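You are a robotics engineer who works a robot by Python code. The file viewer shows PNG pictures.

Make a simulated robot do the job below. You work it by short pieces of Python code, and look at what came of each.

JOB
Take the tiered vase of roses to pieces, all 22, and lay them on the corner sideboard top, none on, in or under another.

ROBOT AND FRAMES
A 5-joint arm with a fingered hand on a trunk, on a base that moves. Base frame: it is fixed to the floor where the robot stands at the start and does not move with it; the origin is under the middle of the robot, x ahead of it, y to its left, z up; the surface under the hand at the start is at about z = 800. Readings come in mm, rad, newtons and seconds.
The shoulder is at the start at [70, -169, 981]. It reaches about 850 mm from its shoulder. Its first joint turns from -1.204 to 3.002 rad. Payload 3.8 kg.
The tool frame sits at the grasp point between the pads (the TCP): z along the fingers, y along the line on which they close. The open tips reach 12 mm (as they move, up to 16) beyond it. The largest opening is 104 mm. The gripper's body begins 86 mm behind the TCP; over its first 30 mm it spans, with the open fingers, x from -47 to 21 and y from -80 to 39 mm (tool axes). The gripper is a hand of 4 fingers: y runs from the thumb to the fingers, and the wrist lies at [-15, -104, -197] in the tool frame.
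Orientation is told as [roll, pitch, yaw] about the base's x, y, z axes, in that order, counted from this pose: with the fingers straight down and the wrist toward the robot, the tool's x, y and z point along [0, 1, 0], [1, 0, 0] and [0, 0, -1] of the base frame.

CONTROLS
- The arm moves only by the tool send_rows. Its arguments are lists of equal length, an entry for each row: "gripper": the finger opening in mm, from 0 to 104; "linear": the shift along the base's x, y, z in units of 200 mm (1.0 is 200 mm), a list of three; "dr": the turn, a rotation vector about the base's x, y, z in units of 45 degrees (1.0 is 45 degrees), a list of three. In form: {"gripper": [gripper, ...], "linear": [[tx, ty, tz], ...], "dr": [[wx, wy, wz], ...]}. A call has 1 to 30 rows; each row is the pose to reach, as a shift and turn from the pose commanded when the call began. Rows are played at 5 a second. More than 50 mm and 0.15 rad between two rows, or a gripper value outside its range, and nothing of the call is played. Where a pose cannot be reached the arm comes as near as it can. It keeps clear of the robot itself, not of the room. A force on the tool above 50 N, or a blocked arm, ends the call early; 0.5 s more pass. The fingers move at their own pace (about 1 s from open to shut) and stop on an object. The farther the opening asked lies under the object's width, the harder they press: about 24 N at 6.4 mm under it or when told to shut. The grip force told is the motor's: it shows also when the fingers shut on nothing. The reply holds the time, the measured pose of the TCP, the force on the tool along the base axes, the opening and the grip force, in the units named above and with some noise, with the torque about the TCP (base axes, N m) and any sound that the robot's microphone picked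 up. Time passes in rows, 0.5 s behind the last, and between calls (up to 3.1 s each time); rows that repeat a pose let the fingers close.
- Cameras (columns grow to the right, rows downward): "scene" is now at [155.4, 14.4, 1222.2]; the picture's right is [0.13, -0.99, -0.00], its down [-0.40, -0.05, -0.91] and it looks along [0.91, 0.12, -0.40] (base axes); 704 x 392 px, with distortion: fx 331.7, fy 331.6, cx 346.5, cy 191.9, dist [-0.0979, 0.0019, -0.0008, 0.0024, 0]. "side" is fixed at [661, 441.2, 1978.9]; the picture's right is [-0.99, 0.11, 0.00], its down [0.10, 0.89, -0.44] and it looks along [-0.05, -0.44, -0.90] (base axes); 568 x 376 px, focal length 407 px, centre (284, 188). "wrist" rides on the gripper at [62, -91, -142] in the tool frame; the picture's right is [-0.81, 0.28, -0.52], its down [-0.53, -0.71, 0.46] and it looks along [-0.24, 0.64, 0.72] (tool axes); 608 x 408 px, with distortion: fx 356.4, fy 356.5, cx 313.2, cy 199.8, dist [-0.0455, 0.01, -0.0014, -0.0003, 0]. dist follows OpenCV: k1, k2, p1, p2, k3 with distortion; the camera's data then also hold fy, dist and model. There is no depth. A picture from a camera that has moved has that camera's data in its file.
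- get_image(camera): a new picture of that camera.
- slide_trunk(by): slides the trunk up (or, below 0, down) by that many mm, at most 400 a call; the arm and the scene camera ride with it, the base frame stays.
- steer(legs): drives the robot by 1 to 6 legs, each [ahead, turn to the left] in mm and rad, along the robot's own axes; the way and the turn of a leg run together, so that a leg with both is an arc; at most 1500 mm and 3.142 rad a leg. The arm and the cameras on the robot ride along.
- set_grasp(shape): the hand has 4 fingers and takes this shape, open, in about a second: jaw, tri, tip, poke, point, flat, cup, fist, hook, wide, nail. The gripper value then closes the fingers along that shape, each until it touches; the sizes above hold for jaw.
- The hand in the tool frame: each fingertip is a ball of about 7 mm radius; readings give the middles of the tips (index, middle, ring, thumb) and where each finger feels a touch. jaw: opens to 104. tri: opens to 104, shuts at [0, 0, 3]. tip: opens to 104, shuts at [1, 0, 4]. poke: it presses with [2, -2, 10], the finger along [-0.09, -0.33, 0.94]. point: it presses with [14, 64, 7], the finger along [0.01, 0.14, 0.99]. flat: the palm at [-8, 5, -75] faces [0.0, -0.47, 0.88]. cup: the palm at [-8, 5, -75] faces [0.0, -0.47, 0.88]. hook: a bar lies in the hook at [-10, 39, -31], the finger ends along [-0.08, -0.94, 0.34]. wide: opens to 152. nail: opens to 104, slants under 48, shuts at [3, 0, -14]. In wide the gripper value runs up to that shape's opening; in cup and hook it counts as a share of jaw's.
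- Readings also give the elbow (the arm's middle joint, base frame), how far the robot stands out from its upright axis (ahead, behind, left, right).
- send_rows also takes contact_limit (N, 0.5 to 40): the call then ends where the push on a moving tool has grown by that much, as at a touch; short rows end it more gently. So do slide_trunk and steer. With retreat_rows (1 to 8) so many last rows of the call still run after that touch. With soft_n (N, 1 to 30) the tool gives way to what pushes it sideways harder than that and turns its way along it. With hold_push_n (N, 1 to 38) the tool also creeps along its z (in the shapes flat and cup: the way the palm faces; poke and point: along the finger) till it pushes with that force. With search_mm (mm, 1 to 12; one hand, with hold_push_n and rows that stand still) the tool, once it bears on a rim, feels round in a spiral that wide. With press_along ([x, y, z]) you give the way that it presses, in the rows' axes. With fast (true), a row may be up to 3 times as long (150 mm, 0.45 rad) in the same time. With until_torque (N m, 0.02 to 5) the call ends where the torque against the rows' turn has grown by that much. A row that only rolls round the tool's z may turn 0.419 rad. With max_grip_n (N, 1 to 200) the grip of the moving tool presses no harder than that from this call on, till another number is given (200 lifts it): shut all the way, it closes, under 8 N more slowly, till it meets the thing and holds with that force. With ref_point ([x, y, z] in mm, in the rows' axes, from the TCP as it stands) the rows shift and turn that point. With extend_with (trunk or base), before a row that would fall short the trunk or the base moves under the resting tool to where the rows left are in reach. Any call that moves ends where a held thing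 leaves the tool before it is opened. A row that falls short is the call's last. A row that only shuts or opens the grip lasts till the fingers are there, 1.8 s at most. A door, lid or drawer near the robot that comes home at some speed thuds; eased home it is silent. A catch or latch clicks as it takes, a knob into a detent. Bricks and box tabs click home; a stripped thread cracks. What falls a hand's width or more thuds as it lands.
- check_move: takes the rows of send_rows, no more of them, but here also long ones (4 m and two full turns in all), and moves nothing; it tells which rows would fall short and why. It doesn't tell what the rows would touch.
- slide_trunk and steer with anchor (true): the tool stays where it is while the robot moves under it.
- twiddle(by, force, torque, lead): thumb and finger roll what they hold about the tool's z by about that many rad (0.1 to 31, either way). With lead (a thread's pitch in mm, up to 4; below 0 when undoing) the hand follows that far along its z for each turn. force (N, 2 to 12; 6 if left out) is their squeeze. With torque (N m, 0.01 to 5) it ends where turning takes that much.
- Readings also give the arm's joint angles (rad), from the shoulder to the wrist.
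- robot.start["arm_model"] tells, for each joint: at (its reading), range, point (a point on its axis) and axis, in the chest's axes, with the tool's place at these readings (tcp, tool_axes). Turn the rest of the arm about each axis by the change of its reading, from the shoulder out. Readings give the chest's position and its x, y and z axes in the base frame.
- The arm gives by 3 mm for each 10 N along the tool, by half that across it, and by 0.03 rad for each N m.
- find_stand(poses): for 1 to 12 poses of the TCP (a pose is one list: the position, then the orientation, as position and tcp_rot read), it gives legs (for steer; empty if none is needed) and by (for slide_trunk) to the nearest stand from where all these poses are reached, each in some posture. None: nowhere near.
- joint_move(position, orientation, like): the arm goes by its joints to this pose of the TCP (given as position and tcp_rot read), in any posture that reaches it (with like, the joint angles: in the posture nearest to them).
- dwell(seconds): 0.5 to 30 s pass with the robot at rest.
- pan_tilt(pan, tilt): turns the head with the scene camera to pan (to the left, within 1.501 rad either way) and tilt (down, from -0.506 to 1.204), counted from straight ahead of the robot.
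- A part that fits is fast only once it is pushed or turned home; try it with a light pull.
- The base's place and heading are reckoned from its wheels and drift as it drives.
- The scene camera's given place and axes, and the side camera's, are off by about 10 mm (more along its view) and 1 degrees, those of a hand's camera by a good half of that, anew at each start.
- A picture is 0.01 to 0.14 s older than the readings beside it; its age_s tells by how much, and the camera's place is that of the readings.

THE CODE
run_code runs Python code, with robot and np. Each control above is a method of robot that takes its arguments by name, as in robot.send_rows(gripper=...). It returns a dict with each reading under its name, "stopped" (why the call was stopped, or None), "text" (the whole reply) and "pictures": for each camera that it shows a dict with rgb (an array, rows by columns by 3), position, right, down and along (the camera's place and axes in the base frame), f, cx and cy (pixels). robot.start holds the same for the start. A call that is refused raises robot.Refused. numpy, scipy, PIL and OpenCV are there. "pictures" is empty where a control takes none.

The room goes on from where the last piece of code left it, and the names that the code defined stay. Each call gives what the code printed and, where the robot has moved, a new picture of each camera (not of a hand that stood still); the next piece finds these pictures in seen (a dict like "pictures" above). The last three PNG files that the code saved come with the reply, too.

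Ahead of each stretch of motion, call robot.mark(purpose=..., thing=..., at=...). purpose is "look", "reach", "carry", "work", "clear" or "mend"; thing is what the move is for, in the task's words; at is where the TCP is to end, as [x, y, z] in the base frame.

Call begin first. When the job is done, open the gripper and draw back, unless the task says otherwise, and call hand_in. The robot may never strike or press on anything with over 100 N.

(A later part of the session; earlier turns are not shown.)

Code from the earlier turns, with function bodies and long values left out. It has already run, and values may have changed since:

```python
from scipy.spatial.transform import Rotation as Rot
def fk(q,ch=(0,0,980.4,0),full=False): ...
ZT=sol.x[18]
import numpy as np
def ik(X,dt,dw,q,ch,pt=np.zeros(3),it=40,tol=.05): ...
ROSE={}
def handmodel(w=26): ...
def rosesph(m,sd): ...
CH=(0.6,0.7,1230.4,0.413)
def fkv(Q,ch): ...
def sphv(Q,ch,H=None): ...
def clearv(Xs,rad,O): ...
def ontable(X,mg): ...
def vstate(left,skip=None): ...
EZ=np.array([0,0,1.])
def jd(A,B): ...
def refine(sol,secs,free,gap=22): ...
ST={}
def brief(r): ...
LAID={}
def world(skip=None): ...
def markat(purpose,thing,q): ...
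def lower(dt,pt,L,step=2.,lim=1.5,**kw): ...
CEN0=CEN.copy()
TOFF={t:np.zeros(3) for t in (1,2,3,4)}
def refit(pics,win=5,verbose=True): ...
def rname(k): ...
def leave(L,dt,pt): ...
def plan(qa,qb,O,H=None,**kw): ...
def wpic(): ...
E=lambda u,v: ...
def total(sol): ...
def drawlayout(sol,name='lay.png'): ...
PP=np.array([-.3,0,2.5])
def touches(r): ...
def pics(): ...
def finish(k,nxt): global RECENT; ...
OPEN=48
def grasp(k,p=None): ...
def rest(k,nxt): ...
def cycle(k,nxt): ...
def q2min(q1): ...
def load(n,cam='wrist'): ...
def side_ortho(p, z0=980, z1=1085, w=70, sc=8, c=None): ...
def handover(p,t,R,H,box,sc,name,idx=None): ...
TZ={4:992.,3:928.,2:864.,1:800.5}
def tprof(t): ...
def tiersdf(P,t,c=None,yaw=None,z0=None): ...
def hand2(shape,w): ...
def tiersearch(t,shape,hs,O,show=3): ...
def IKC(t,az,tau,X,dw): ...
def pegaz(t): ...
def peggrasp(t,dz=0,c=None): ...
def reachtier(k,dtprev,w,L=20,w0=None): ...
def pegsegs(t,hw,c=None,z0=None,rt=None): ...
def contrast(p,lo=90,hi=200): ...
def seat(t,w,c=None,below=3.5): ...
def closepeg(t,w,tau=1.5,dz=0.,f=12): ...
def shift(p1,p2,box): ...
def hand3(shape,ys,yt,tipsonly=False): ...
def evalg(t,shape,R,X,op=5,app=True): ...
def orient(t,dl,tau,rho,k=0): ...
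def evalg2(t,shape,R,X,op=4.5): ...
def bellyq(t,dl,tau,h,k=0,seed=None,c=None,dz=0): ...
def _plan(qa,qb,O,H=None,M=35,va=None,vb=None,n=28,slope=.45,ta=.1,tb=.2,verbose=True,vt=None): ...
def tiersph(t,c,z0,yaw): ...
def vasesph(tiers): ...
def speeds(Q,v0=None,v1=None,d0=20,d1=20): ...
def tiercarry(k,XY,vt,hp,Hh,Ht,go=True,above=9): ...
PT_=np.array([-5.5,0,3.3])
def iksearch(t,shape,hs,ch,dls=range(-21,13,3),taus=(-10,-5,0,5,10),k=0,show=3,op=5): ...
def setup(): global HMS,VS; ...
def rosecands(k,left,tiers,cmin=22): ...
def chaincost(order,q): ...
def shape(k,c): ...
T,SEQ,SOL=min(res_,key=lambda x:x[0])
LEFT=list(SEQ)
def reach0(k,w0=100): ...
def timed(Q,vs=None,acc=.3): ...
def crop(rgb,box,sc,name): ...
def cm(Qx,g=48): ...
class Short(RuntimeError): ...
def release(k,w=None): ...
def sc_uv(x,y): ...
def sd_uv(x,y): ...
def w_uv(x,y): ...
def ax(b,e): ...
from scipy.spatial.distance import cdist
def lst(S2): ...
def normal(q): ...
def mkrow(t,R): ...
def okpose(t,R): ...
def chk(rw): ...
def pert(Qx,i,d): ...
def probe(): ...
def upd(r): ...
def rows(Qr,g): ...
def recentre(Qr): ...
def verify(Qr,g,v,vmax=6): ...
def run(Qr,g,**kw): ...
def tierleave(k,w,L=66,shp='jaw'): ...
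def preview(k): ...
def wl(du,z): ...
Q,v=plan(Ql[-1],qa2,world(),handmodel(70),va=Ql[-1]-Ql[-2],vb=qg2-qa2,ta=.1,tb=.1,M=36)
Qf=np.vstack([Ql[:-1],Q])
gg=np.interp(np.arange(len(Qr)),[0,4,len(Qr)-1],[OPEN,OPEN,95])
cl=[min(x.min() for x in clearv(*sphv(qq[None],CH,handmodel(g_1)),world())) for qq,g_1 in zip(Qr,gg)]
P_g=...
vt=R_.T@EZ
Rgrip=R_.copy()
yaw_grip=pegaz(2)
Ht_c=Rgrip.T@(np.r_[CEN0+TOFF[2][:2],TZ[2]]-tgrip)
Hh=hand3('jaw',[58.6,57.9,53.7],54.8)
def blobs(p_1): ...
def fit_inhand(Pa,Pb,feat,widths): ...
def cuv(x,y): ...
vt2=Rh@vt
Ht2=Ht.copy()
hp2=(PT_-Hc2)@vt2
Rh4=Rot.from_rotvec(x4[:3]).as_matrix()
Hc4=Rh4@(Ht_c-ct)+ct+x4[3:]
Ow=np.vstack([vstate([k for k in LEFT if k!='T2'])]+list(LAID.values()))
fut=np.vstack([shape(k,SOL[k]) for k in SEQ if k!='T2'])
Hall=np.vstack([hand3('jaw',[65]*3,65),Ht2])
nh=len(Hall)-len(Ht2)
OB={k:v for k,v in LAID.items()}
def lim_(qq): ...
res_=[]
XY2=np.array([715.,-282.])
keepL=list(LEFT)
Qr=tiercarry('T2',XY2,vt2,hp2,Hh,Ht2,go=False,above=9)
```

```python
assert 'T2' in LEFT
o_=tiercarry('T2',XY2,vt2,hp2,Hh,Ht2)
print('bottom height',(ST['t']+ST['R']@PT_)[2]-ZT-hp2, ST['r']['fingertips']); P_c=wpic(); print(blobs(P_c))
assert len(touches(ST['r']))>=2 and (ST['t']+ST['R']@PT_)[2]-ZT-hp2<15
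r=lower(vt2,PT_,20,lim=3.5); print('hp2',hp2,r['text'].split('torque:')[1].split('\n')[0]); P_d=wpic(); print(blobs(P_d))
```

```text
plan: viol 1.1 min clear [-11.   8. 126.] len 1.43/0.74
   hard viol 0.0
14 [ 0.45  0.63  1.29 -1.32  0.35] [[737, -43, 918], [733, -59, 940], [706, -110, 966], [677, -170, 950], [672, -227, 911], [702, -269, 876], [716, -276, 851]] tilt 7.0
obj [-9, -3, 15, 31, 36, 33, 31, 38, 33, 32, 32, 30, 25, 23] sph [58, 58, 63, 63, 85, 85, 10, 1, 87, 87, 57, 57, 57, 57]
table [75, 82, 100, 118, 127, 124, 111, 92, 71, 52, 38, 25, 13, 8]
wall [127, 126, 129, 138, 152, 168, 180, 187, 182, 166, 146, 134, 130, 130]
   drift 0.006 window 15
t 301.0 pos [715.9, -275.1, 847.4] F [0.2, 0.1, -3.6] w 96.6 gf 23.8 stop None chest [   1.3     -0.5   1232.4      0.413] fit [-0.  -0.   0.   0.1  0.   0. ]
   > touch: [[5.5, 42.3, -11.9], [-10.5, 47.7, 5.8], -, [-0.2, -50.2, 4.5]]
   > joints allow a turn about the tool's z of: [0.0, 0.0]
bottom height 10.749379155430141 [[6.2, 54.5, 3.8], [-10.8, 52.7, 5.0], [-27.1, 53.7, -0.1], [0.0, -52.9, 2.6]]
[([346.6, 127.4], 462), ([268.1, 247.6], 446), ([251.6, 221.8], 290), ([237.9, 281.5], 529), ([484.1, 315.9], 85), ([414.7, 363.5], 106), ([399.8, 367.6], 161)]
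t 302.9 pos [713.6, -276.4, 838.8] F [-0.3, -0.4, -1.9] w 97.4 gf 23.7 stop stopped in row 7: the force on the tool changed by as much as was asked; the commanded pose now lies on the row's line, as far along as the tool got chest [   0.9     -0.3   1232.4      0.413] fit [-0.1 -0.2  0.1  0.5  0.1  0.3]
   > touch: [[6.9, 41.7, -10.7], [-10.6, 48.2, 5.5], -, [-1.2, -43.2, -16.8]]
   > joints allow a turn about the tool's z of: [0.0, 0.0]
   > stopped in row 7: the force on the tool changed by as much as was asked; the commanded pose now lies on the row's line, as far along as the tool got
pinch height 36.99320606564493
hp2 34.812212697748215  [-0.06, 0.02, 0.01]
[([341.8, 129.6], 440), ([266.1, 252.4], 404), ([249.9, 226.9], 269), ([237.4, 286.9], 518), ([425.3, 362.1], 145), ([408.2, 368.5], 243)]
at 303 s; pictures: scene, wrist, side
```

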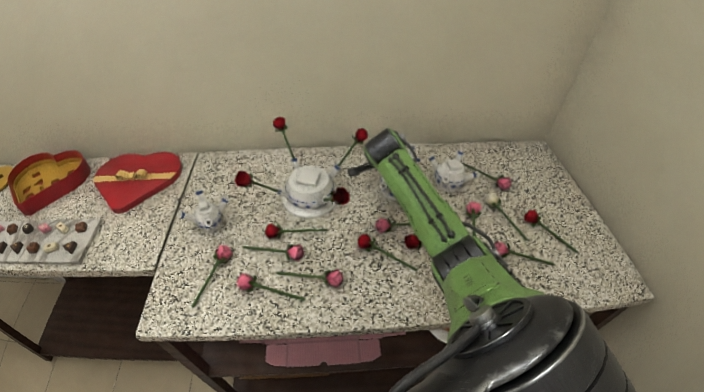

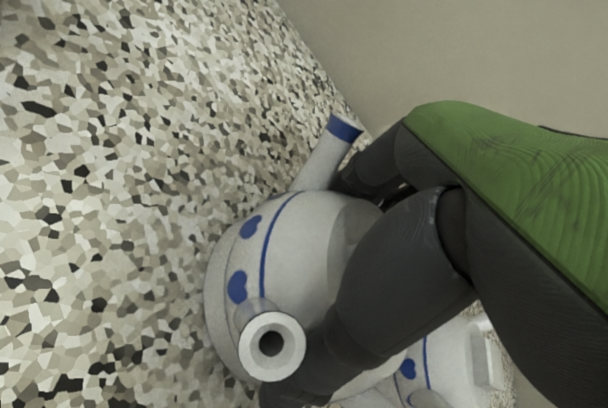

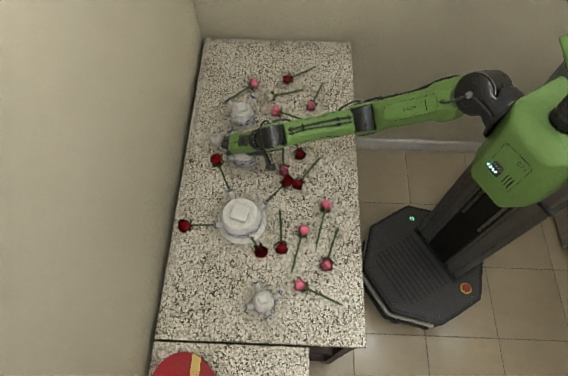

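```python
fd=[(cuv(161,784),(272.3,346.5),'z',931),(cuv(448.5,68.5),np.array(cuv(478.5,101))+[-1.4,6.2],'z',931),((246.0,221.7),(249.9,226.9),'r',48.5),((234.1,283.1),(237.4,286.9),'r',48.5)]
xd,ct=fit_inhand(P_g,P_d,fd,[(0,104/105)])
Rhd=Rot.from_rotvec(xd[:3]).as_matrix(); t_,R_=fk(ST['q'],CH)
Rw=R_@Rhd@Rgrip.T; cw=t_+R_@(Rhd@(Ht_c-ct)+ct+xd[3:]); print('axis',(Rw@EZ).round(3),'bottom centre',cw.round(1))
yaw2=yaw_grip+np.arctan2(Rw[1,0]-Rw[0,1],Rw[0,0]+Rw[1,1]); Rz2=Rot.from_rotvec([0,0,yaw2-yaw_grip]).as_matrix()
c2w=(cw+Rw@EZ*20)[:2]
def sd2(P_): return tiersdf((P_-np.r_[c2w,ZT])@Rz2+np.r_[CEN0+TOFF[2][:2],TZ[2]],2)
vtn=R_.T@EZ; Ql=leave(66,vtn,PT_)
for w_ in (104,110,116,124):
    H_=hand3('jaw',[w_/2+7]*3,w_/2+7.5); o=[]
    for qq in Ql:
        tt,RR=fk(qq,CH); s3=sd2(tt+H_[:,:3]@RR.T)-H_[:,3]; o.append('%.1f(%d)'%(s3.min(),s3.argmin()))
    print(w_,o,clearv(*sphv(Ql,CH,H_),Ow)[0].min().round())
```

```text
feat z 72.8 67.0
  feat z 77.8 67.0
  feat r 48.5 24.5
  feat r 48.5 27.7
rot deg [4.  8.4 0.3] shift [-0.8 -1.8  7.6] res [-0.2 -0.4  0.7 -0.4 -1.4 -0.6  1.2  1.1 -0.4 -0.3 -1.2  3. ]
axis [-0.004 -0.026  1.   ] bottom centre [ 710.4 -285.5  802.6]
104 ['2.1(31)', '4.6(30)', '8.1(30)', '12.6(30)', '17.6(30)', '22.8(30)', '27.4(30)', '33.2(30)'] 17.0
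110 ['2.5(6)', '7.1(5)', '10.8(30)', '15.2(30)', '19.6(32)', '23.6(31)', '27.8(30)', '33.5(30)'] 17.0
116 ['2.4(6)', '7.2(5)', '11.8(34)', '15.9(33)', '19.9(32)', '24.0(31)', '28.3(30)', '34.0(30)'] 17.0
124 ['2.3(6)', '7.4(5)', '12.0(34)', '16.3(33)', '20.5(32)', '24.9(31)', '29.3(30)', '35.0(30)'] 17.0
at 303 s; pictures: none, as the robot has not moved
```

```python
markat('clear',rname('T2'),Ql[-1])
r=robot.send_rows(gripper=[0,112,112,112],linear=[[0,0,-1.5/200]]*4,dr=[[0,0,0]]*4); upd(r); brief(r); print(r['fingertips'])
LAID['T2']=tiersph(2,c2w,ZT,yaw2); SEQ.remove('T2')
assert 'touch' not in r['text'] and r['gripper_width']>108
vtn=ST['R'].T@EZ; Ql=leave(68,vtn,PT_); Qr=timed(Ql,speeds(Ql,.35,None,15,5)); verify(Qr,112,0); r=run(Qr,112)
r=robot.set_grasp(shape='tip'); upd(r); brief(r)
RECENT=pics(); refit(RECENT)
print(LEFT,SEQ)
setup(); Sk={k:SOL[k] for k in SEQ}; print(total(Sk)); S2=[o for o in refine(Sk,15,list(SEQ),gap=24) if isinstance(o,dict)][0]; print(total(S2)); lst(S2); drawlayout(S2)
```

```text
t 305.1 pos [715.4, -274.4, 836.2] F [0.2, -1.6, 0.1] w 111.6 gf 0.0 stop None chest [   0.6     -0.3   1232.4      0.413] fit [ 0.   0.1 -0.  -0.2 -0.  -0.1]
   > mean force: [0.02, 0.08, -0.27]
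   > joints allow a turn about the tool's z of: [0.0, 0.0]
[[6.5, 59.2, 2.0], [-11.1, 62.8, 1.9], [-27.0, 63.3, -2.4], [1.3, -62.9, -0.9]]
   drift -0.001 window 14
t 306.6 pos [716.3, -274.2, 903.7] F [-0.3, 0.1, 1.1] w 111.7 gf 0.1 stop None chest [   0.6     -0.3   1232.4      0.413] fit [-0.  -0.1  0.   0.2  0.   0.1]
   > joints allow a turn about the tool's z of: [0.0, 0.0]
t 307.5 pos [716.3, -274.2, 903.7] F [-0.3, -0.7, -0.6] w 96.5 gf 0.0 stop None chest [   0.6     -0.2   1232.4      0.413] fit [-0.  -0.   0.   0.1  0.   0.1]
tiers {1: [0.3, 0.1, -0.0], 2: [-0.0, -0.8, 0.1], 3: [1.5, -1.1, -1.3], 4: [1.4, -1.0, 0.6]} view err [[0.0, -0.2, 0.0], [0.0, 0.1, -0.0]] rms 0.17
seen [' 1NW 1NE 1SE', ' 1NE']
['1NW', '1NE', '1SE', '1SW'] ['1NW', '1NE', '1SE', '1SW']
11.355561679233203
11.244265718379005
1NW [ 0.1   0.24  1.99 -1.52 -0.36] [554. -64. 818.] [-0.59  0.81  0.09] phi -30 c [ 94.  98. 246.] [ 0.47  0.08  1.73 -1.2   0.49]
1NE [ 0.94  0.06  0.58 -0.86 -0.88] [783.  82. 818.] [ 0.86 -0.5   0.09] phi 155 c [ 44. 115.  28.] [ 0.85  0.19  0.81 -0.49 -1.79]
1SE [ 0.7   0.49  0.82 -0.89  0.91] [ 814. -190.  818.] [-0.59 -0.81  0.09] phi -160 c [ 94. 130.  74.] [ 0.85  0.49  1.07 -1.35 -0.28]
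1SW [-0.23  1.13  0.91 -0.44  0.8 ] [ 611. -632.  818.] [0.1  0.99 0.09] phi -45 c [ 95. 106. 271.] [-0.3   0.99  1.66  0.47  1.52]
at 308 s; pictures: scene, wrist, side, lay.png
```

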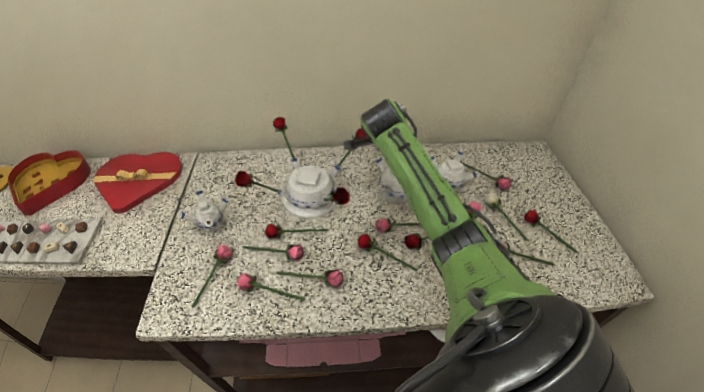

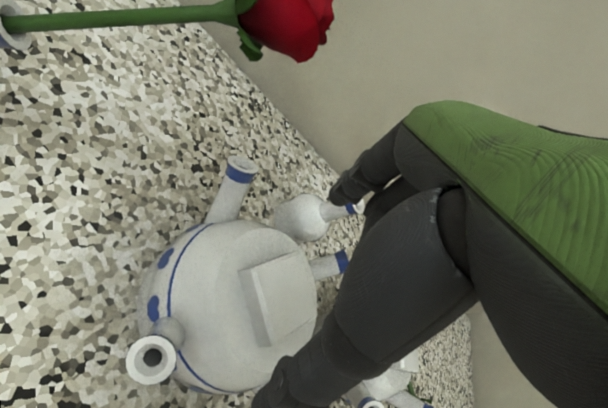

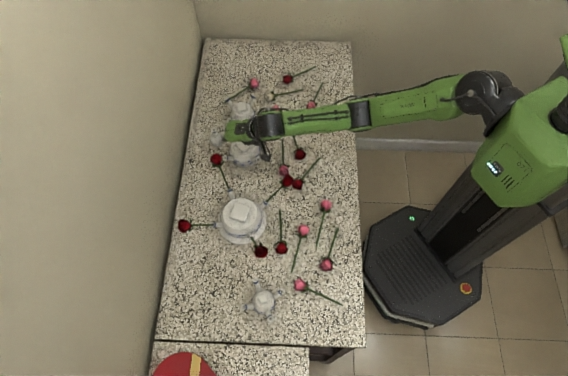

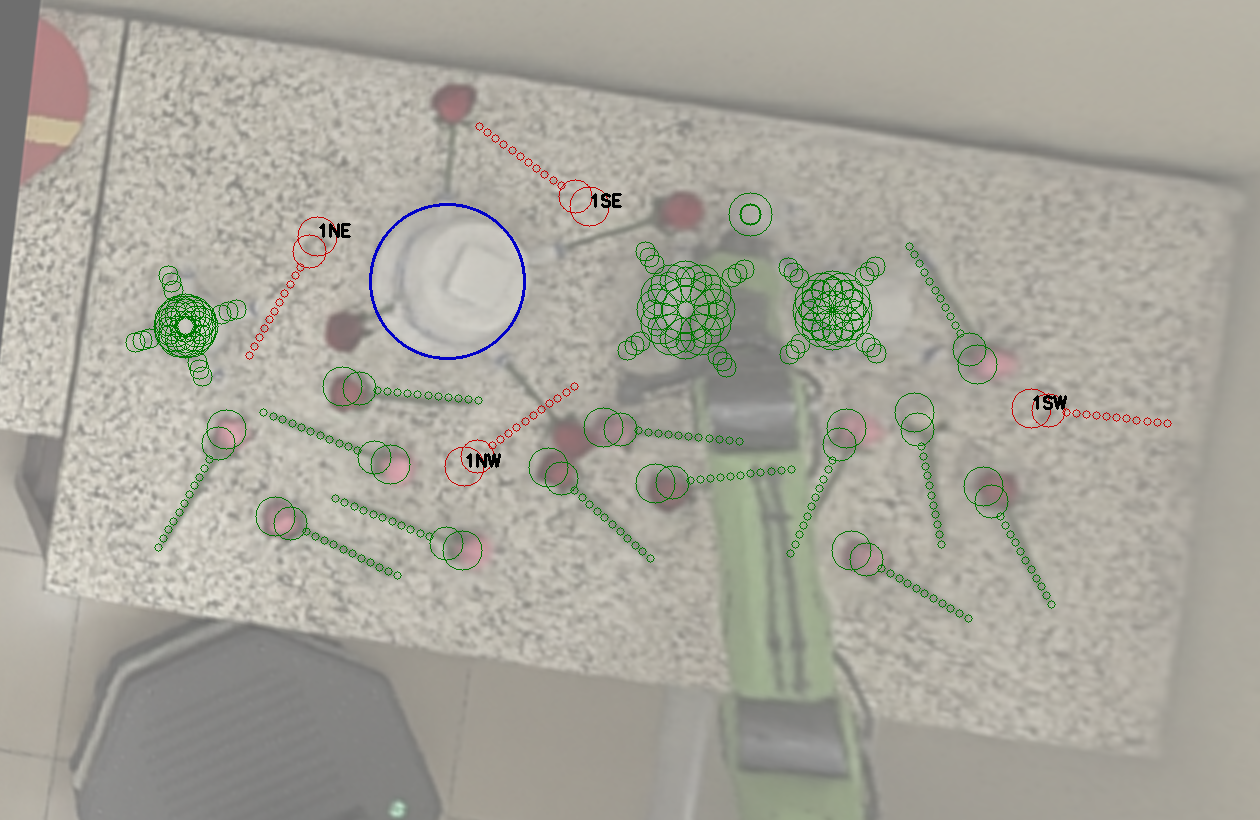

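```python
SOL.update(S2); r=reach0('1NW'); preview('1NW')
```

```text
plan: viol 1.3 min clear [ 24.  91. 144.] len 1.21/0.97
   hard viol 0.0
12 [[714, -270, 909], [694, -230, 938], [690, -145, 958], [698, -57, 969], [689, 30, 981], [675, 82, 983]]
   drift 0.000 window 13
t 315.5 pos [675.2, 87.5, 978.7] F [0.3, 0.4, 0.5] w 49.1 gf 0.1 stop None chest [   0.5     -0.2   1232.4      0.413] fit [ 0.  -0.1  0.   0.1  0.1  0.2]
   > joints allow a turn about the tool's z of: [0.0, 0.0]
aim [675.9  88.  979.6]
plan: viol 5.4 min clear [  4.   3. 250.] len 1.31/1.01
   hard viol 0.0
15 [[686, 105, 952], [681, 120, 969], [662, 128, 982], [603, 82, 945], [571, 25, 905], [563, -24, 880], [556, -59, 839], [553, -63, 822]] lean -8.0
obj [-10, -11, -12, 3, 14, 41, 43, 34, 35, 35, 35, 34, 27, 22, 20]
table [45, 54, 62, 73, 79, 72, 59, 46, 44, 46, 45, 37, 20, 9, 3]
wall [238, 241, 245, 249, 264, 288, 311, 323, 317, 308, 298, 290, 288, 289, 290]
[ 0.09  0.01  1.73 -1.73 -0.37] [ 0.58  0.24  2.03 -1.23  0.48]
at 315 s; pictures: scene, wrist, side
```

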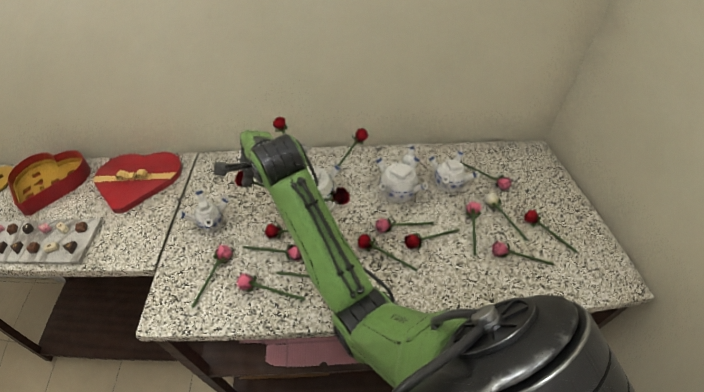

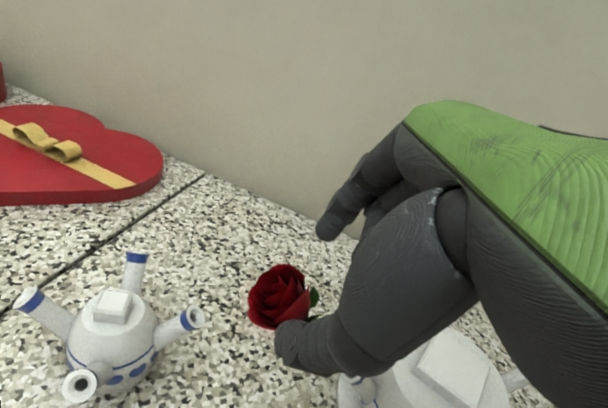

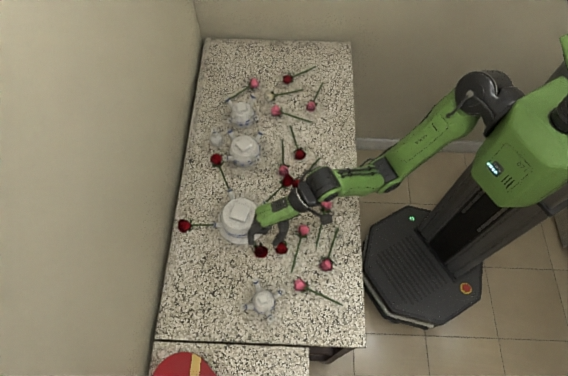

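```python
r=cycle('1NW','1NE'); preview('1NE')
```

```text
tiers {1: [0.3, 0.1, -0.0], 2: [-0.0, -0.8, 0.1], 3: [1.5, -1.0, -1.2], 4: [1.4, -1.0, 0.6]} dev [-0.  -0.  -0.1 -0.1]
   drift -0.001 window 14
t 318.2 pos [688.4, 98.8, 945.2] F [-0.3, -0.5, 0.4] w 32.5 gf 3.8 stop None chest [   0.6     -0.1   1232.4      0.413] fit [ 0.  -0.1  0.   0.1  0.1  0.2]
   > mean force: [-0.04, -0.02, 0.17]
   > touch: [[1.0, 17.6, 3.4], -, -, [-0.3, -18.4, 1.1]]
   > joints allow a turn about the tool's z of: [0.0, 0.0]
bloom in tool [ 1.  -0.7  3. ] tips [-0.7, 23.5, 3.9] [-0.5, -23.7, 3.4]
plan: viol 5.7 min clear [  3.   3. 249.] len 1.38/1.04
   hard viol 0.0
16 [[687, 103, 952], [682, 118, 968], [665, 126, 981], [605, 82, 946], [573, 31, 912], [563, -11, 889], [557, -54, 850], [554, -62, 826]] lean -5.0
   drift -0.001 window 14
t 321.9 pos [553.1, -64.1, 819.7] F [-0.5, -0.3, -1.2] w 32.5 gf 3.4 stop None chest [   0.5     -0.3   1232.4      0.413] fit [ 0. -0.  0.  0.  0.  0.]
   > touch: [[0.7, 17.2, 3.6], -, -, [-0.7, -19.2, 0.8]]
   > joints allow a turn about the tool's z of: [0.0, 0.0]
pinch height 16.9 tips [0.1, 22.6, 3.3] [-0.2, -25.8, 3.1]
t 323.2 pos [553.2, -63.7, 820.1] F [0.8, 0.0, 0.3] w 45.4 gf 0.0 stop None chest [   0.5     -0.2   1232.4      0.413] fit [ 0.  -0.1  0.   0.1  0.1  0.1]
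   > mean force: [-0.19, -0.15, -0.06]
   > joints allow a turn about the tool's z of: [0.0, 0.0]
   tips [-0.7, 29.8, 4.3] [0.2, -31.2, 2.9]
plan: viol 1.4 min clear [ 6. 24. 96.] len 1.94/1.79
   hard viol 0.0
15 [[553, -62, 825], [554, -59, 849], [582, -35, 881], [642, -4, 912], [728, 18, 934], [791, 23, 943], [831, 23, 948], [849, 20, 948]]
   drift 0.000 window 13
t 326.5 pos [850.1, 18.9, 947.2] F [0.0, -0.6, 0.5] w 46.9 gf 0.2 stop None chest [   0.7     -0.2   1232.4      0.413] fit [ 0. -0.  0.  0.  0.  0.]
   > joints allow a turn about the tool's z of: [0.0, 0.0]
aim [849.3  20.1 947.9]
plan: viol 1.5 min clear [ 4.  3. 29.] len 0.87/0.79
   hard viol 0.0
16 [[888, 8, 949], [900, 13, 963], [912, 17, 976], [904, 37, 975], [879, 60, 951], [843, 74, 910], [802, 80, 859], [783, 83, 828]] lean -11.0
obj [-11, -12, -10, -8, 2, 12, 32, 57, 57, 56, 45, 34, 36, 39, 35, 31]
table [45, 52, 59, 65, 72, 76, 75, 72, 68, 63, 54, 42, 29, 17, 9, 3]
wall [52, 46, 41, 36, 30, 32, 41, 54, 70, 87, 107, 127, 141, 150, 154, 155]
[ 0.86  0.06  0.59 -0.91 -1.84] [ 1.03  0.18  0.8  -0.44 -0.88]
at 327 s; pictures: scene, wrist, side
```

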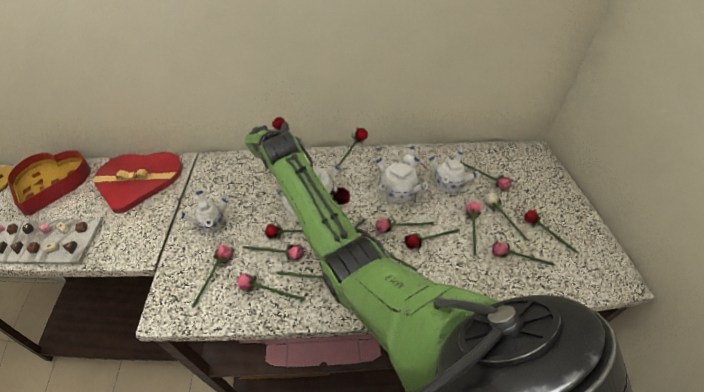

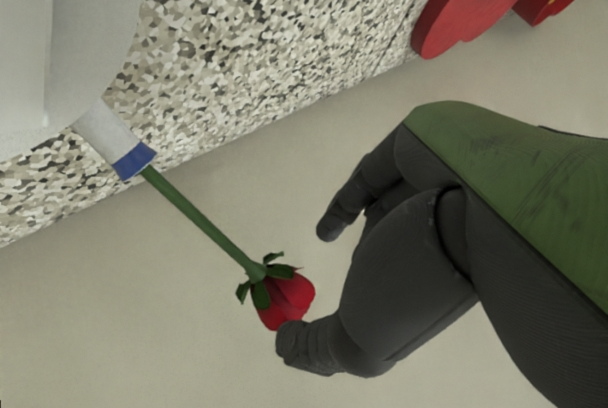

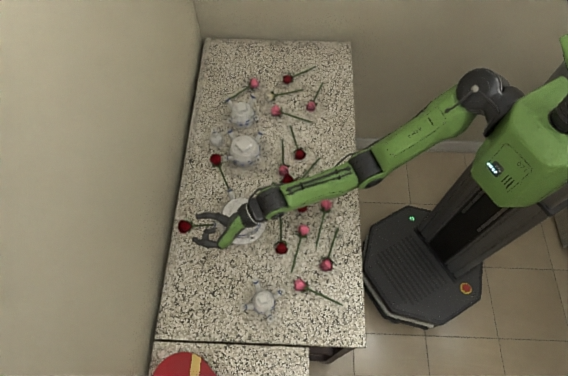

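```python
r=cycle('1NE','1SE'); preview('1SE')
```

```text
tiers {1: [0.4, 0.2, 0.2], 2: [-0.0, -0.8, 0.3], 3: [1.5, -1.0, -1.1], 4: [1.4, -0.9, 0.8]} dev [-0.  -0.1  0.   1.5]
   drift -0.004 window 18
t 329.5 pos [883.7, 6.3, 940.9] F [-0.9, 0.0, -1.0] w 27.4 gf 4.6 stop None chest [   0.6     -0.2   1232.4      0.413] fit [ 0.  -0.1  0.   0.1  0.1  0.3]
   > mean force: [0.06, 0.03, -0.06]
   > touch: [[-2.0, 16.4, 4.8], -, -, [-0.7, -17.9, 4.5]]
   > joints allow a turn about the tool's z of: [0.0, 0.0]
bloom in tool [-1.3 -1.3  2.1] tips [-0.4, 22.8, 3.7] [-0.6, -24.1, 2.9]
plan: viol 1.2 min clear [ 3.  3. 29.] len 0.88/0.79
   hard viol 0.0
16 [[888, 9, 948], [900, 14, 961], [911, 18, 974], [903, 39, 974], [877, 59, 952], [844, 69, 914], [804, 77, 860], [784, 83, 828]] lean -11.0
   drift -0.001 window 18
t 333.6 pos [781.6, 83.0, 822.9] F [-0.2, 0.0, -0.2] w 27.5 gf 3.4 stop None chest [   0.6     -0.1   1232.4      0.413] fit [-0.   0.  -0.  -0.1 -0.  -0.1]
   > touch: [[-1.0, 17.6, 4.6], -, -, [-1.1, -17.8, 3.5]]
   > joints allow a turn about the tool's z of: [0.0, 0.0]
pinch height 20.2 tips [-0.4, 22.8, 3.7] [-0.6, -24.1, 2.9]
t 335.0 pos [781.5, 82.9, 822.8] F [1.2, 0.1, 0.2] w 45.3 gf 0.1 stop None chest [   0.6     -0.1   1232.4      0.413] fit [-0.   0.  -0.  -0.1 -0.  -0. ]
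   > mean force: [0.04, -0.15, -0.09]
   > joints allow a turn about the tool's z of: [0.0, 0.0]
   tips [0.5, 31.0, 3.6] [-1.3, -30.3, 3.4]
plan: viol 0.5 min clear [ 5. 27. 94.] len 0.99/0.94
   hard viol 0.0
11 [[781, 83, 830], [787, 66, 871], [800, -3, 918], [795, -82, 955], [790, -152, 979], [790, -177, 979]]
   drift 0.006 window 19
t 337.7 pos [791.7, -175.9, 977.0] F [-0.1, -0.3, 0.7] w 45.6 gf 0.1 stop None chest [   0.6     -0.2   1232.4      0.413] fit [-0.  -0.1  0.   0.2 -0.   0.1]
   > joints allow a turn about the tool's z of: [0.0, 0.0]
aim [ 790.2 -177.1  978.6]
plan: viol 2.9 min clear [ 4.  3. 45.] len 1.11/1.05
   hard viol 0.5
15 [[793, -198, 951], [799, -212, 967], [808, -223, 984], [819, -199, 965], [829, -178, 928], [830, -177, 878], [820, -186, 841], [813, -190, 822]] lean 5.0
obj [-10, -11, -12, 1, 13, 28, 48, 45, 44, 51, 42, 36, 26, 19, 15]
table [45, 53, 61, 71, 80, 80, 77, 71, 62, 51, 38, 28, 20, 10, 3]
wall [87, 83, 79, 74, 69, 67, 65, 63, 62, 62, 58, 49, 46, 46, 48]
[ 0.7   0.48  0.83 -1.38 -0.34] [ 0.97  0.53  1.05 -0.9   0.91]
at 338 s; pictures: scene, wrist, side
```

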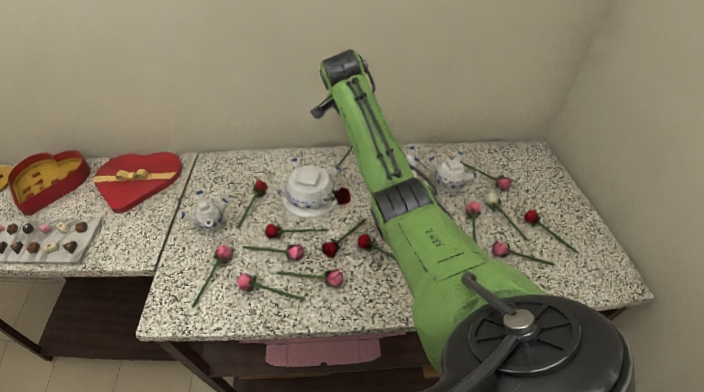

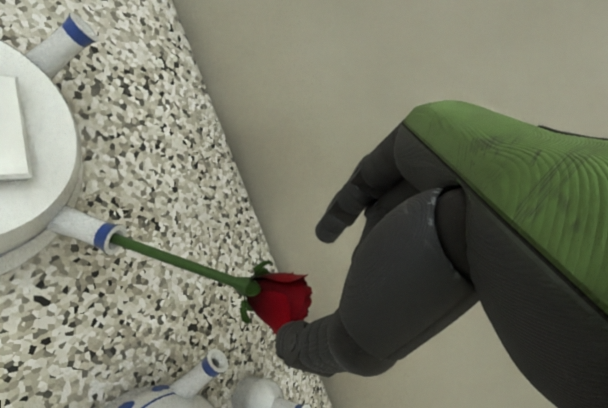

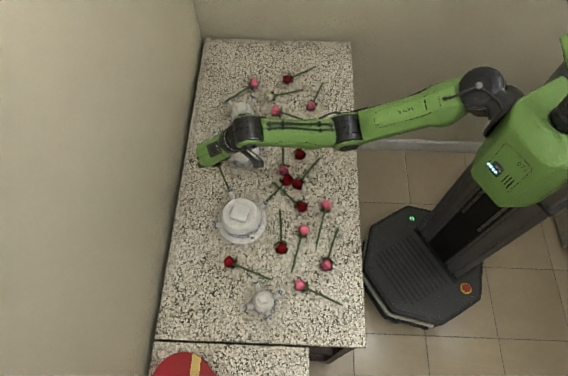

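```python
r=cycle('1SE','1SW'); preview('1SW')
```

```text
tiers {1: [0.3, -0.1, 0.2], 2: [-0.1, -1.0, 0.3], 3: [1.4, -1.2, -1.0], 4: [1.3, -1.2, 0.9]} dev [ 0.1 -0.2 -0.1  1. ]
   drift 0.002 window 14
t 340.8 pos [793.1, -195.1, 942.7] F [0.0, 0.8, -0.8] w 27.0 gf 3.6 stop None chest [   0.6     -0.2   1232.4      0.413] fit [-0. -0.  0.  0. -0.  0.]
   > mean force: [-0.07, 0.12, 0.04]
   > touch: [[-1.5, 15.1, 3.0], -, -, [-1.4, -19.8, 4.0]]
   > joints allow a turn about the tool's z of: [0.0, 0.0]
bloom in tool [-0.4 -0.6  1.4] tips [0.3, 20.0, 3.4] [0.4, -24.7, 2.6]
plan: viol 2.6 min clear [ 4.  3. 46.] len 1.12/1.05
   hard viol 0.6
15 [[795, -198, 950], [800, -213, 966], [809, -226, 981], [821, -209, 956], [833, -188, 914], [831, -181, 868], [820, -186, 839], [813, -190, 822]] lean 5.0
   drift -0.001 window 14
t 344.2 pos [813.7, -190.1, 822.4] F [-0.4, 0.2, -0.3] w 27.0 gf 3.5 stop None chest [   0.7     -0.2   1232.4      0.413] fit [ 0.   0.  -0.  -0.1 -0.  -0.1]
   > touch: [[-0.8, 15.2, 3.9], -, -, [-1.0, -19.8, 4.0]]
   > joints allow a turn about the tool's z of: [0.0, 0.0]
pinch height 19.2 tips [0.3, 20.0, 3.4] [0.4, -24.7, 2.6]
t 345.7 pos [813.6, -190.0, 822.8] F [-0.8, -0.1, 0.2] w 44.3 gf 0.1 stop None chest [   0.6     -0.2   1232.4      0.413] fit [ 0.   0.1 -0.  -0.2 -0.  -0.1]
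   > mean force: [0.14, 0.05, -0.23]
   > joints allow a turn about the tool's z of: [0.0, 0.0]
   tips [-0.3, 30.5, 4.7] [0.5, -31.8, 2.9]
plan: viol 1.9 min clear [ 8. 29. 68.] len 2.49/2.40
   hard viol 0.0
16 [[813, -191, 831], [819, -194, 865], [819, -200, 891], [792, -200, 910], [744, -202, 921], [690, -195, 937], [631, -166, 955], [589, -138, 966]]
   drift 0.000 window 15
t 349.3 pos [583.8, -132.6, 965.2] F [0.3, -0.6, -0.9] w 46.5 gf 0.1 stop None chest [   0.5     -0.3   1232.4      0.413] fit [ 0.3  0.1 -0.2  0.   0.1  0.3]
   > joints allow a turn about the tool's z of: [0.0, 0.0]
aim [ 584.  -132.4  966.8]
plan: viol 4.3 min clear [ 4.  3. 41.] len 1.70/1.31
   hard viol 0.0
28 [[588, -103, 948], [582, -105, 955], [577, -107, 962], [572, -109, 968], [566, -110, 974], [570, -121, 983], [623, -171, 981], [674, -241, 969], [706, -324, 954], [719, -412, 939], [711, -499, 924], [681, -575, 903], [635, -625, 863], [612, -631, 828]] lean 12.0
obj [-12, -9, -10, -12, -8, -10, -12, -8, -3, 3, 13, 52, 48, 36, 40, 37, 43, 51, 37, 37, 47, 62, 48, 36, 33, 30, 22, 17]
table [42, 46, 50, 53, 56, 59, 62, 65, 69, 73, 80, 89, 96, 100, 103, 103, 103, 102, 102, 101, 100, 96, 86, 69, 45, 24, 11, 3]
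wall [264, 267, 269, 272, 275, 277, 276, 274, 273, 271, 271, 234, 190, 150, 117, 90, 72, 61, 57, 62, 74, 95, 120, 79, 52, 42, 41, 43]
[-0.4   1.    0.92 -0.45  0.81] [-0.24  1.41  1.7   0.64  1.53]
at 349 s; pictures: scene, wrist, side
```

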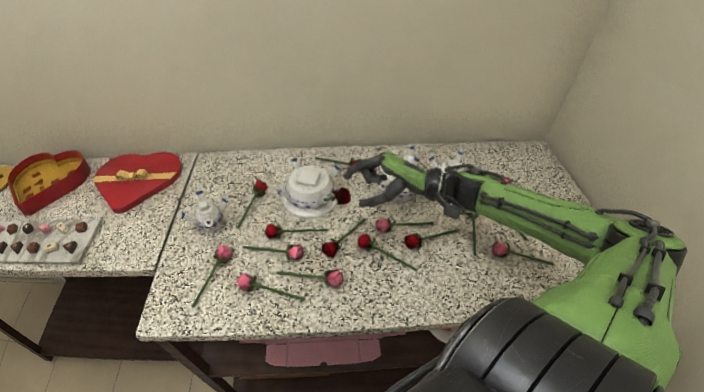

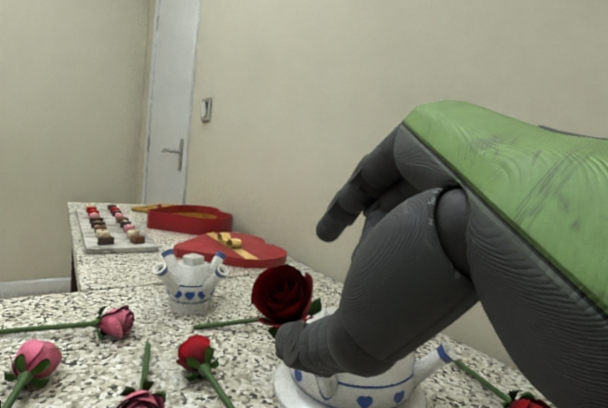

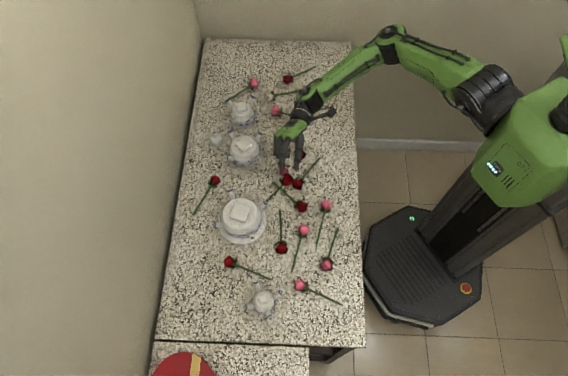

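```python
r=cycle('1SW',None)
```

```text
tiers {1: [0.4, -0.2, 0.3], 2: [-0.0, -1.1, 0.4], 3: [1.5, -1.3, -0.9], 4: [1.4, -1.3, 0.9]} dev [-0.   0.  -0.   0.2]
   drift -0.004 window 12
t 352.4 pos [591.4, -102.8, 945.2] F [0.8, 0.7, 0.0] w 29.6 gf 3.6 stop None chest [   0.8     -0.2   1232.7      0.413] fit [-0.2 -0.1  0.1  0.  -0.1 -0.3]
   > mean force: [-0.02, -0.01, 0.04]
   > touch: [[0.2, 16.2, 2.7], -, -, [1.5, -18.3, 2.2]]
   > joints allow a turn about the tool's z of: [0.0, 0.0]
bloom in tool [ 0.1 -2.5  3.9] tips [-0.1, 20.5, 3.8] [-0.2, -25.5, 2.5]
plan: viol 4.4 min clear [ 4.  3. 41.] len 1.68/1.31
   hard viol 0.0
28 [[590, -103, 949], [584, -105, 957], [579, -107, 964], [574, -109, 970], [568, -111, 976], [573, -122, 984], [627, -172, 980], [676, -241, 969], [708, -324, 953], [719, -412, 938], [711, -500, 924], [680, -576, 902], [634, -626, 862], [612, -631, 828]] lean 12.0
   drift 0.002 window 17
t 358.3 pos [610.4, -629.0, 817.1] F [0.8, -0.1, -0.8] w 29.7 gf 3.6 stop None chest [   0.7     -0.4   1232.7      0.413] fit [-0.   0.  -0.  -0.2 -0.2  0. ]
   > touch: [[-0.4, 16.8, 3.2], -, -, [0.7, -18.8, 2.0]]
   > joints allow a turn about the tool's z of: [0.0, 0.0]
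pinch height 14.7 tips [-0.1, 20.5, 3.8] [-0.2, -25.5, 2.5]
t 359.6 pos [611.0, -627.1, 819.0] F [0.1, -0.3, 0.3] w 44.2 gf 0.1 stop None chest [   0.5     -0.3   1232.7      0.413] fit [-0.  0. -0. -0. -0.  0.]
   > mean force: [0.23, -0.07, 0.01]
   > touch: [-, -, -, [3.0, -35.8, 12.1]]
   > joints allow a turn about the tool's z of: [0.0, 0.0]
   tips [-0.5, 30.4, 4.7] [-0.2, -30.7, 2.6]
at 360 s; pictures: scene, wrist, side
```

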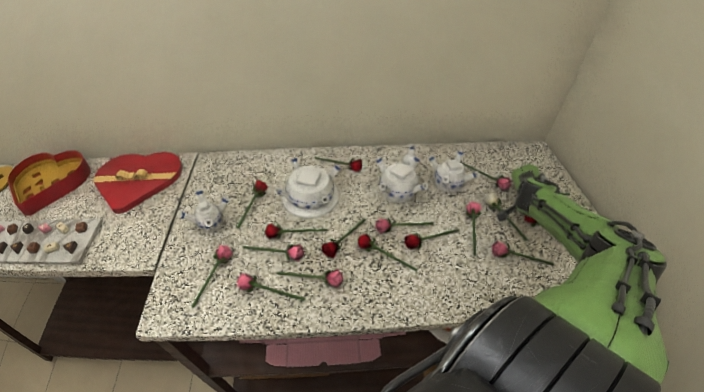

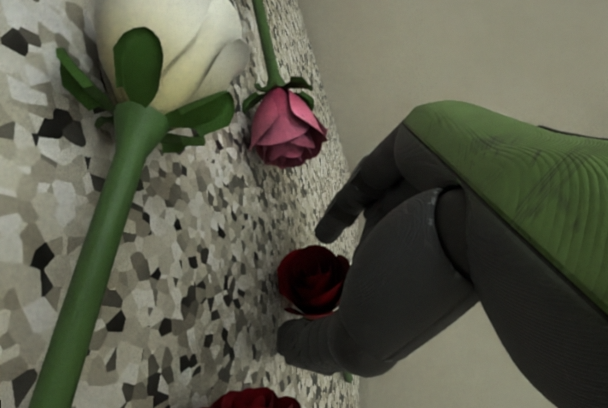

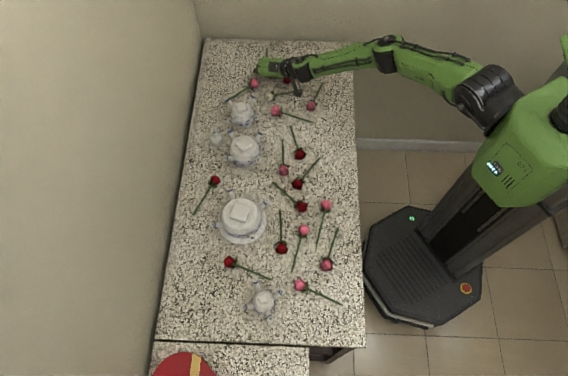

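```python
Ql=leave(24,ST['dt'],PP); q0_=Ql[-1]; print(ST['q'],q0_)
best_=None
for a in np.arange(-.7,.1,.1):
  for b in np.arange(.6,1.3,.1):
    for c_1 in np.arange(1.5,2.31,.1):
      for d_1 in np.arange(-1.2,.01,.2):
        qq=np.array([a,b,c_1,d_1,q0_[4]]); tt,RR=fk(qq,CH)
        if tt[2]<1010 or tt[0]>470 or tt[1]>-330: continue
        s_1=jd(qq,q0_)
        if best_ is None or s_1<best_[0]:
            cc=[x.min() for x in clearv(*sphv(qq[None],CH,handmodel(80)),world())]
            if min(cc)>70: best_=(s_1,qq,tt,cc)
print(best_)
qe_=best_[1]
Q,v=plan(q0_,qe_,world(),handmodel(60),va=Ql[-1]-Ql[-2],ta=.1,M=40)
Qf=np.vstack([Ql[:-1],Q]); Qr=timed(Qf,speeds(Qf,.4,None,15,5)); gg=np.interp(np.arange(len(Qr)),[0,3,len(Qr)-1],[OPEN,OPEN,90])
print(np.c_[Qr.round(2),fkv(Qr,CH)[0].round(0)])
cl=np.array([[x.min() for x in clearv(*sphv(qq[None],CH,handmodel(g_1)),world())] for qq,g_1 in zip(Qr,gg)]); print(cl.T.round())
verify(Qr,OPEN,v); assert cl[3:].min()>15
markat('clear','the pieces of the vase of roses',qe_); r=run(Qr,gg)
```

```text
[-0.2194  1.1232  0.9144 -0.4468  0.7882] [-0.35    1.2115  1.0153 -0.493   0.95  ]
None
Traceback (most recent call last):
  File "code163", line 14, in <module>
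    qe_=best_[1]
        ~~~~~^^^
TypeError: 'NoneType' object is not subscriptable
at 360 s; pictures: none, as the robot has not moved
```

```python
gr=np.stack(np.meshgrid(np.arange(-.8,.6,.1),np.arange(.5,1.5,.1),np.arange(1.3,2.36,.1),np.arange(-1.6,.41,.2),[q0_[4]],indexing='ij'),-1).reshape(-1,5)
tt=fkv(gr,CH)[0]; m_1=(tt[:,2]>1000)&(tt[:,0]<520)&(tt[:,1]<-300); gr=gr[m_1]; tt=tt[m_1]; print(len(gr))
dj=np.array([jd(a,q0_) for a in gr]); oi=np.argsort(dj)[:400]; cands=[]
for i in oi:
    cc=[x.min() for x in clearv(*sphv(gr[i][None],CH,handmodel(80)),world())]
    if min(cc[:2])>70 and cc[2]>45: cands.append((round(dj[i],2),gr[i].round(2),tt[i].round(),np.round(cc)))
for a in cands[:14]: print(a)
```

```text
0
at 360 s; pictures: none, as the robot has not moved
```

```python
gr=np.stack(np.meshgrid(np.arange(-.8,.6,.1),np.arange(.5,1.7,.1),np.arange(1.0,2.36,.1),np.arange(-1.8,.41,.2),[q0_[4]],indexing='ij'),-1).reshape(-1,5)
tt=fkv(gr,CH)[0]; m_1=(tt[:,2]>1020)&(tt[:,1]<-280); gr=gr[m_1]; tt=tt[m_1]; print(len(gr),tt.min(0))
dj=np.array([jd(a,q0_) for a in gr])+tt[:,0]/250; oi=np.argsort(dj)[:600]; cands=[]
for i in oi:
    cc=[x.min() for x in clearv(*sphv(gr[i][None],CH,handmodel(80)),world())]
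    if min(cc[:2])>90 and cc[2]>55: cands.append((round(dj[i],2),gr[i].round(2),tt[i].round(),np.round(cc)))
for a in cands[:20]: print(a)
```

```text
4663 [ 301.352  -763.6322 1020.0083]
(np.float64(2.89), array([-0.5 ,  1.4 ,  1.2 , -1.8 ,  0.95]), array([ 443., -681., 1031.]), array([ 99., 121.,  71.]))
(np.float64(2.91), array([-0.3 ,  1.4 ,  1.1 , -1.8 ,  0.95]), array([ 455., -687., 1055.]), array([139., 168.,  62.]))
(np.float64(2.92), array([-0.3 ,  1.4 ,  1.1 , -1.6 ,  0.95]), array([ 495., -698., 1040.]), array([129., 165.,  62.]))
(np.float64(2.93), array([-0.3 ,  1.4 ,  1.1 , -1.4 ,  0.95]), array([ 537., -699., 1026.]), array([122., 163.,  71.]))
(np.float64(2.95), array([-0.4 ,  1.4 ,  1.2 , -1.8 ,  0.95]), array([ 461., -673., 1038.]), array([119., 142.,  80.]))
(np.float64(2.95), array([-0.2 ,  1.4 ,  1.  , -1.2 ,  0.95]), array([ 570., -717., 1035.]), array([137., 189.,  62.]))
(np.float64(2.95), array([-0.4 ,  1.4 ,  1.2 , -1.6 ,  0.95]), array([ 501., -680., 1020.]), array([112., 139.,  84.]))
(np.float64(2.97), array([-0.5 ,  1.5 ,  1.  , -1.  ,  0.95]), array([ 584., -731., 1037.]), array([134., 166.,  61.]))
(np.float64(2.99), array([-0.2 ,  1.4 ,  1.  , -1.  ,  0.95]), array([ 611., -705., 1025.]), array([133., 189.,  86.]))
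(np.float64(2.99), array([-0.2 ,  1.4 ,  1.1 , -1.8 ,  0.95]), array([ 471., -680., 1063.]), array([145., 192.,  71.]))
(np.float64(3.0), array([-0.4 ,  1.5 ,  1.  , -1.  ,  0.95]), array([ 601., -723., 1055.]), array([148., 189.,  71.]))
(np.float64(3.0), array([-0.4 ,  1.5 ,  1.1 , -1.8 ,  0.95]), array([ 466., -695., 1109.]), array([163., 196.,  60.]))
(np.float64(3.01), array([-0.5 ,  1.5 ,  1.1 , -1.4 ,  0.95]), array([ 532., -715., 1063.]), array([135., 164.,  60.]))
(np.float64(3.01), array([-0.2 ,  1.4 ,  1.1 , -1.6 ,  0.95]), array([ 512., -690., 1052.]), array([137., 190.,  71.]))
(np.float64(3.02), array([-0.6 ,  1.5 ,  1.1 , -1.2 ,  0.95]), array([ 552., -717., 1026.]), array([110., 139.,  67.]))
(np.float64(3.02), array([-0.4 ,  1.5 ,  1.1 , -1.6 ,  0.95]), array([ 506., -706., 1093.]), array([153., 192.,  59.]))
(np.float64(3.02), array([-0.3 ,  1.4 ,  1.2 , -1.8 ,  0.95]), array([ 479., -665., 1048.]), array([126., 166.,  89.]))
(np.float64(3.03), array([-0.3 ,  1.4 ,  1.2 , -1.6 ,  0.95]), array([ 520., -671., 1033.]), array([119., 164.,  94.]))
(np.float64(3.03), array([-0.5 ,  1.5 ,  1.1 , -1.2 ,  0.95]), array([ 570., -709., 1041.]), array([132., 161.,  77.]))
(np.float64(3.04), array([-0.2 ,  1.4 ,  1.1 , -1.4 ,  0.95]), array([ 555., -691., 1041.]), array([132., 190.,  81.]))
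at 360 s; pictures: none, as the robot has not moved
```

```python
qe_=np.array([-.28,1.36,1.3,-1.55,.95]); print(fk(qe_,CH)[0])
Q,v=plan(q0_,qe_,world(),handmodel(60),va=Ql[-1]-Ql[-2],ta=.1,M=40)
Qf=np.vstack([Ql[:-1],Q]); Qr=timed(Qf,speeds(Qf,.4,None,15,5)); gg=np.interp(np.arange(len(Qr)),[0,3,len(Qr)-1],[OPEN,OPEN,90])
print(np.c_[Qr.round(2),fkv(Qr,CH)[0].round(0)])
cl=np.array([[x.min() for x in clearv(*sphv(qq[None],CH,handmodel(g_1)),world())] for qq,g_1 in zip(Qr,gg)]); print(cl.T.round())
verify(Qr,OPEN,v); assert cl[3:].min()>15 and cl[:,2].min()>35
markat('clear','the pieces of the vase of roses',qe_); r=run(Qr,gg)
FS=[robot.get_image(camera='side')['pictures']['side'] for _ in range(6)]; FC=[robot.get_image(camera='scene')['pictures']['scene'] for _ in range(6)]
sa=np.mean([p_1['rgb'] for p_1 in FS],0).astype(np.uint8); ca=np.mean([p_1['rgb'] for p_1 in FC],0).astype(np.uint8)
crop(sa,(160,30,380,350),4,'d.png'); crop(ca,(130,120,670,350),3,'s.png')
```

```text
[ 547.0374 -637.1171 1001.601 ]
plan: viol 0.0 min clear [ 10.  23. 140.] len 0.94/0.93
   hard viol 0.0
[[  -0.24    1.14    0.93   -0.46    0.82  612.   -628.    823.  ]
 [  -0.3     1.17    0.98   -0.48    0.88  612.   -628.    833.  ]
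 [  -0.36    1.22    1.03   -0.51    0.96  612.   -629.    846.  ]
 [  -0.36    1.24    1.07   -0.65    0.97  609.   -634.    863.  ]
 [  -0.34    1.26    1.12   -0.82    0.96  603.   -639.    885.  ]
 [  -0.33    1.28    1.17   -0.99    0.95  594.   -642.    909.  ]
 [  -0.32    1.3     1.21   -1.17    0.95  582.   -643.    935.  ]
 [  -0.3     1.33    1.25   -1.33    0.95  568.   -642.    963.  ]
 [  -0.29    1.34    1.28   -1.45    0.95  557.   -640.    984.  ]
 [  -0.28    1.36    1.29   -1.52    0.95  550.   -638.    997.  ]
 [  -0.28    1.36    1.3    -1.55    0.95  547.   -637.   1002.  ]]
[[  3.   2.   6.  19.  40.  65.  78.  91. 102. 109. 111.]
 [  5.  15.  28.  44.  65.  88. 113. 128. 140. 148. 151.]
 [175. 175. 174. 169. 160. 152. 145. 140. 136. 134. 133.]]
   drift 0.003 window 19
t 362.2 pos [546.2, -636.0, 1001.8] F [0.3, 0.3, -0.3] w 92.7 gf 0.0 stop None chest [   0.6     -0.4   1232.7      0.413] fit [-0. -0.  0.  0. -0.  0.]
   > joints allow a turn about the tool's z of: [0.0, 0.0]
at 362 s; pictures: scene, wrist, side, d.png, s.png
```

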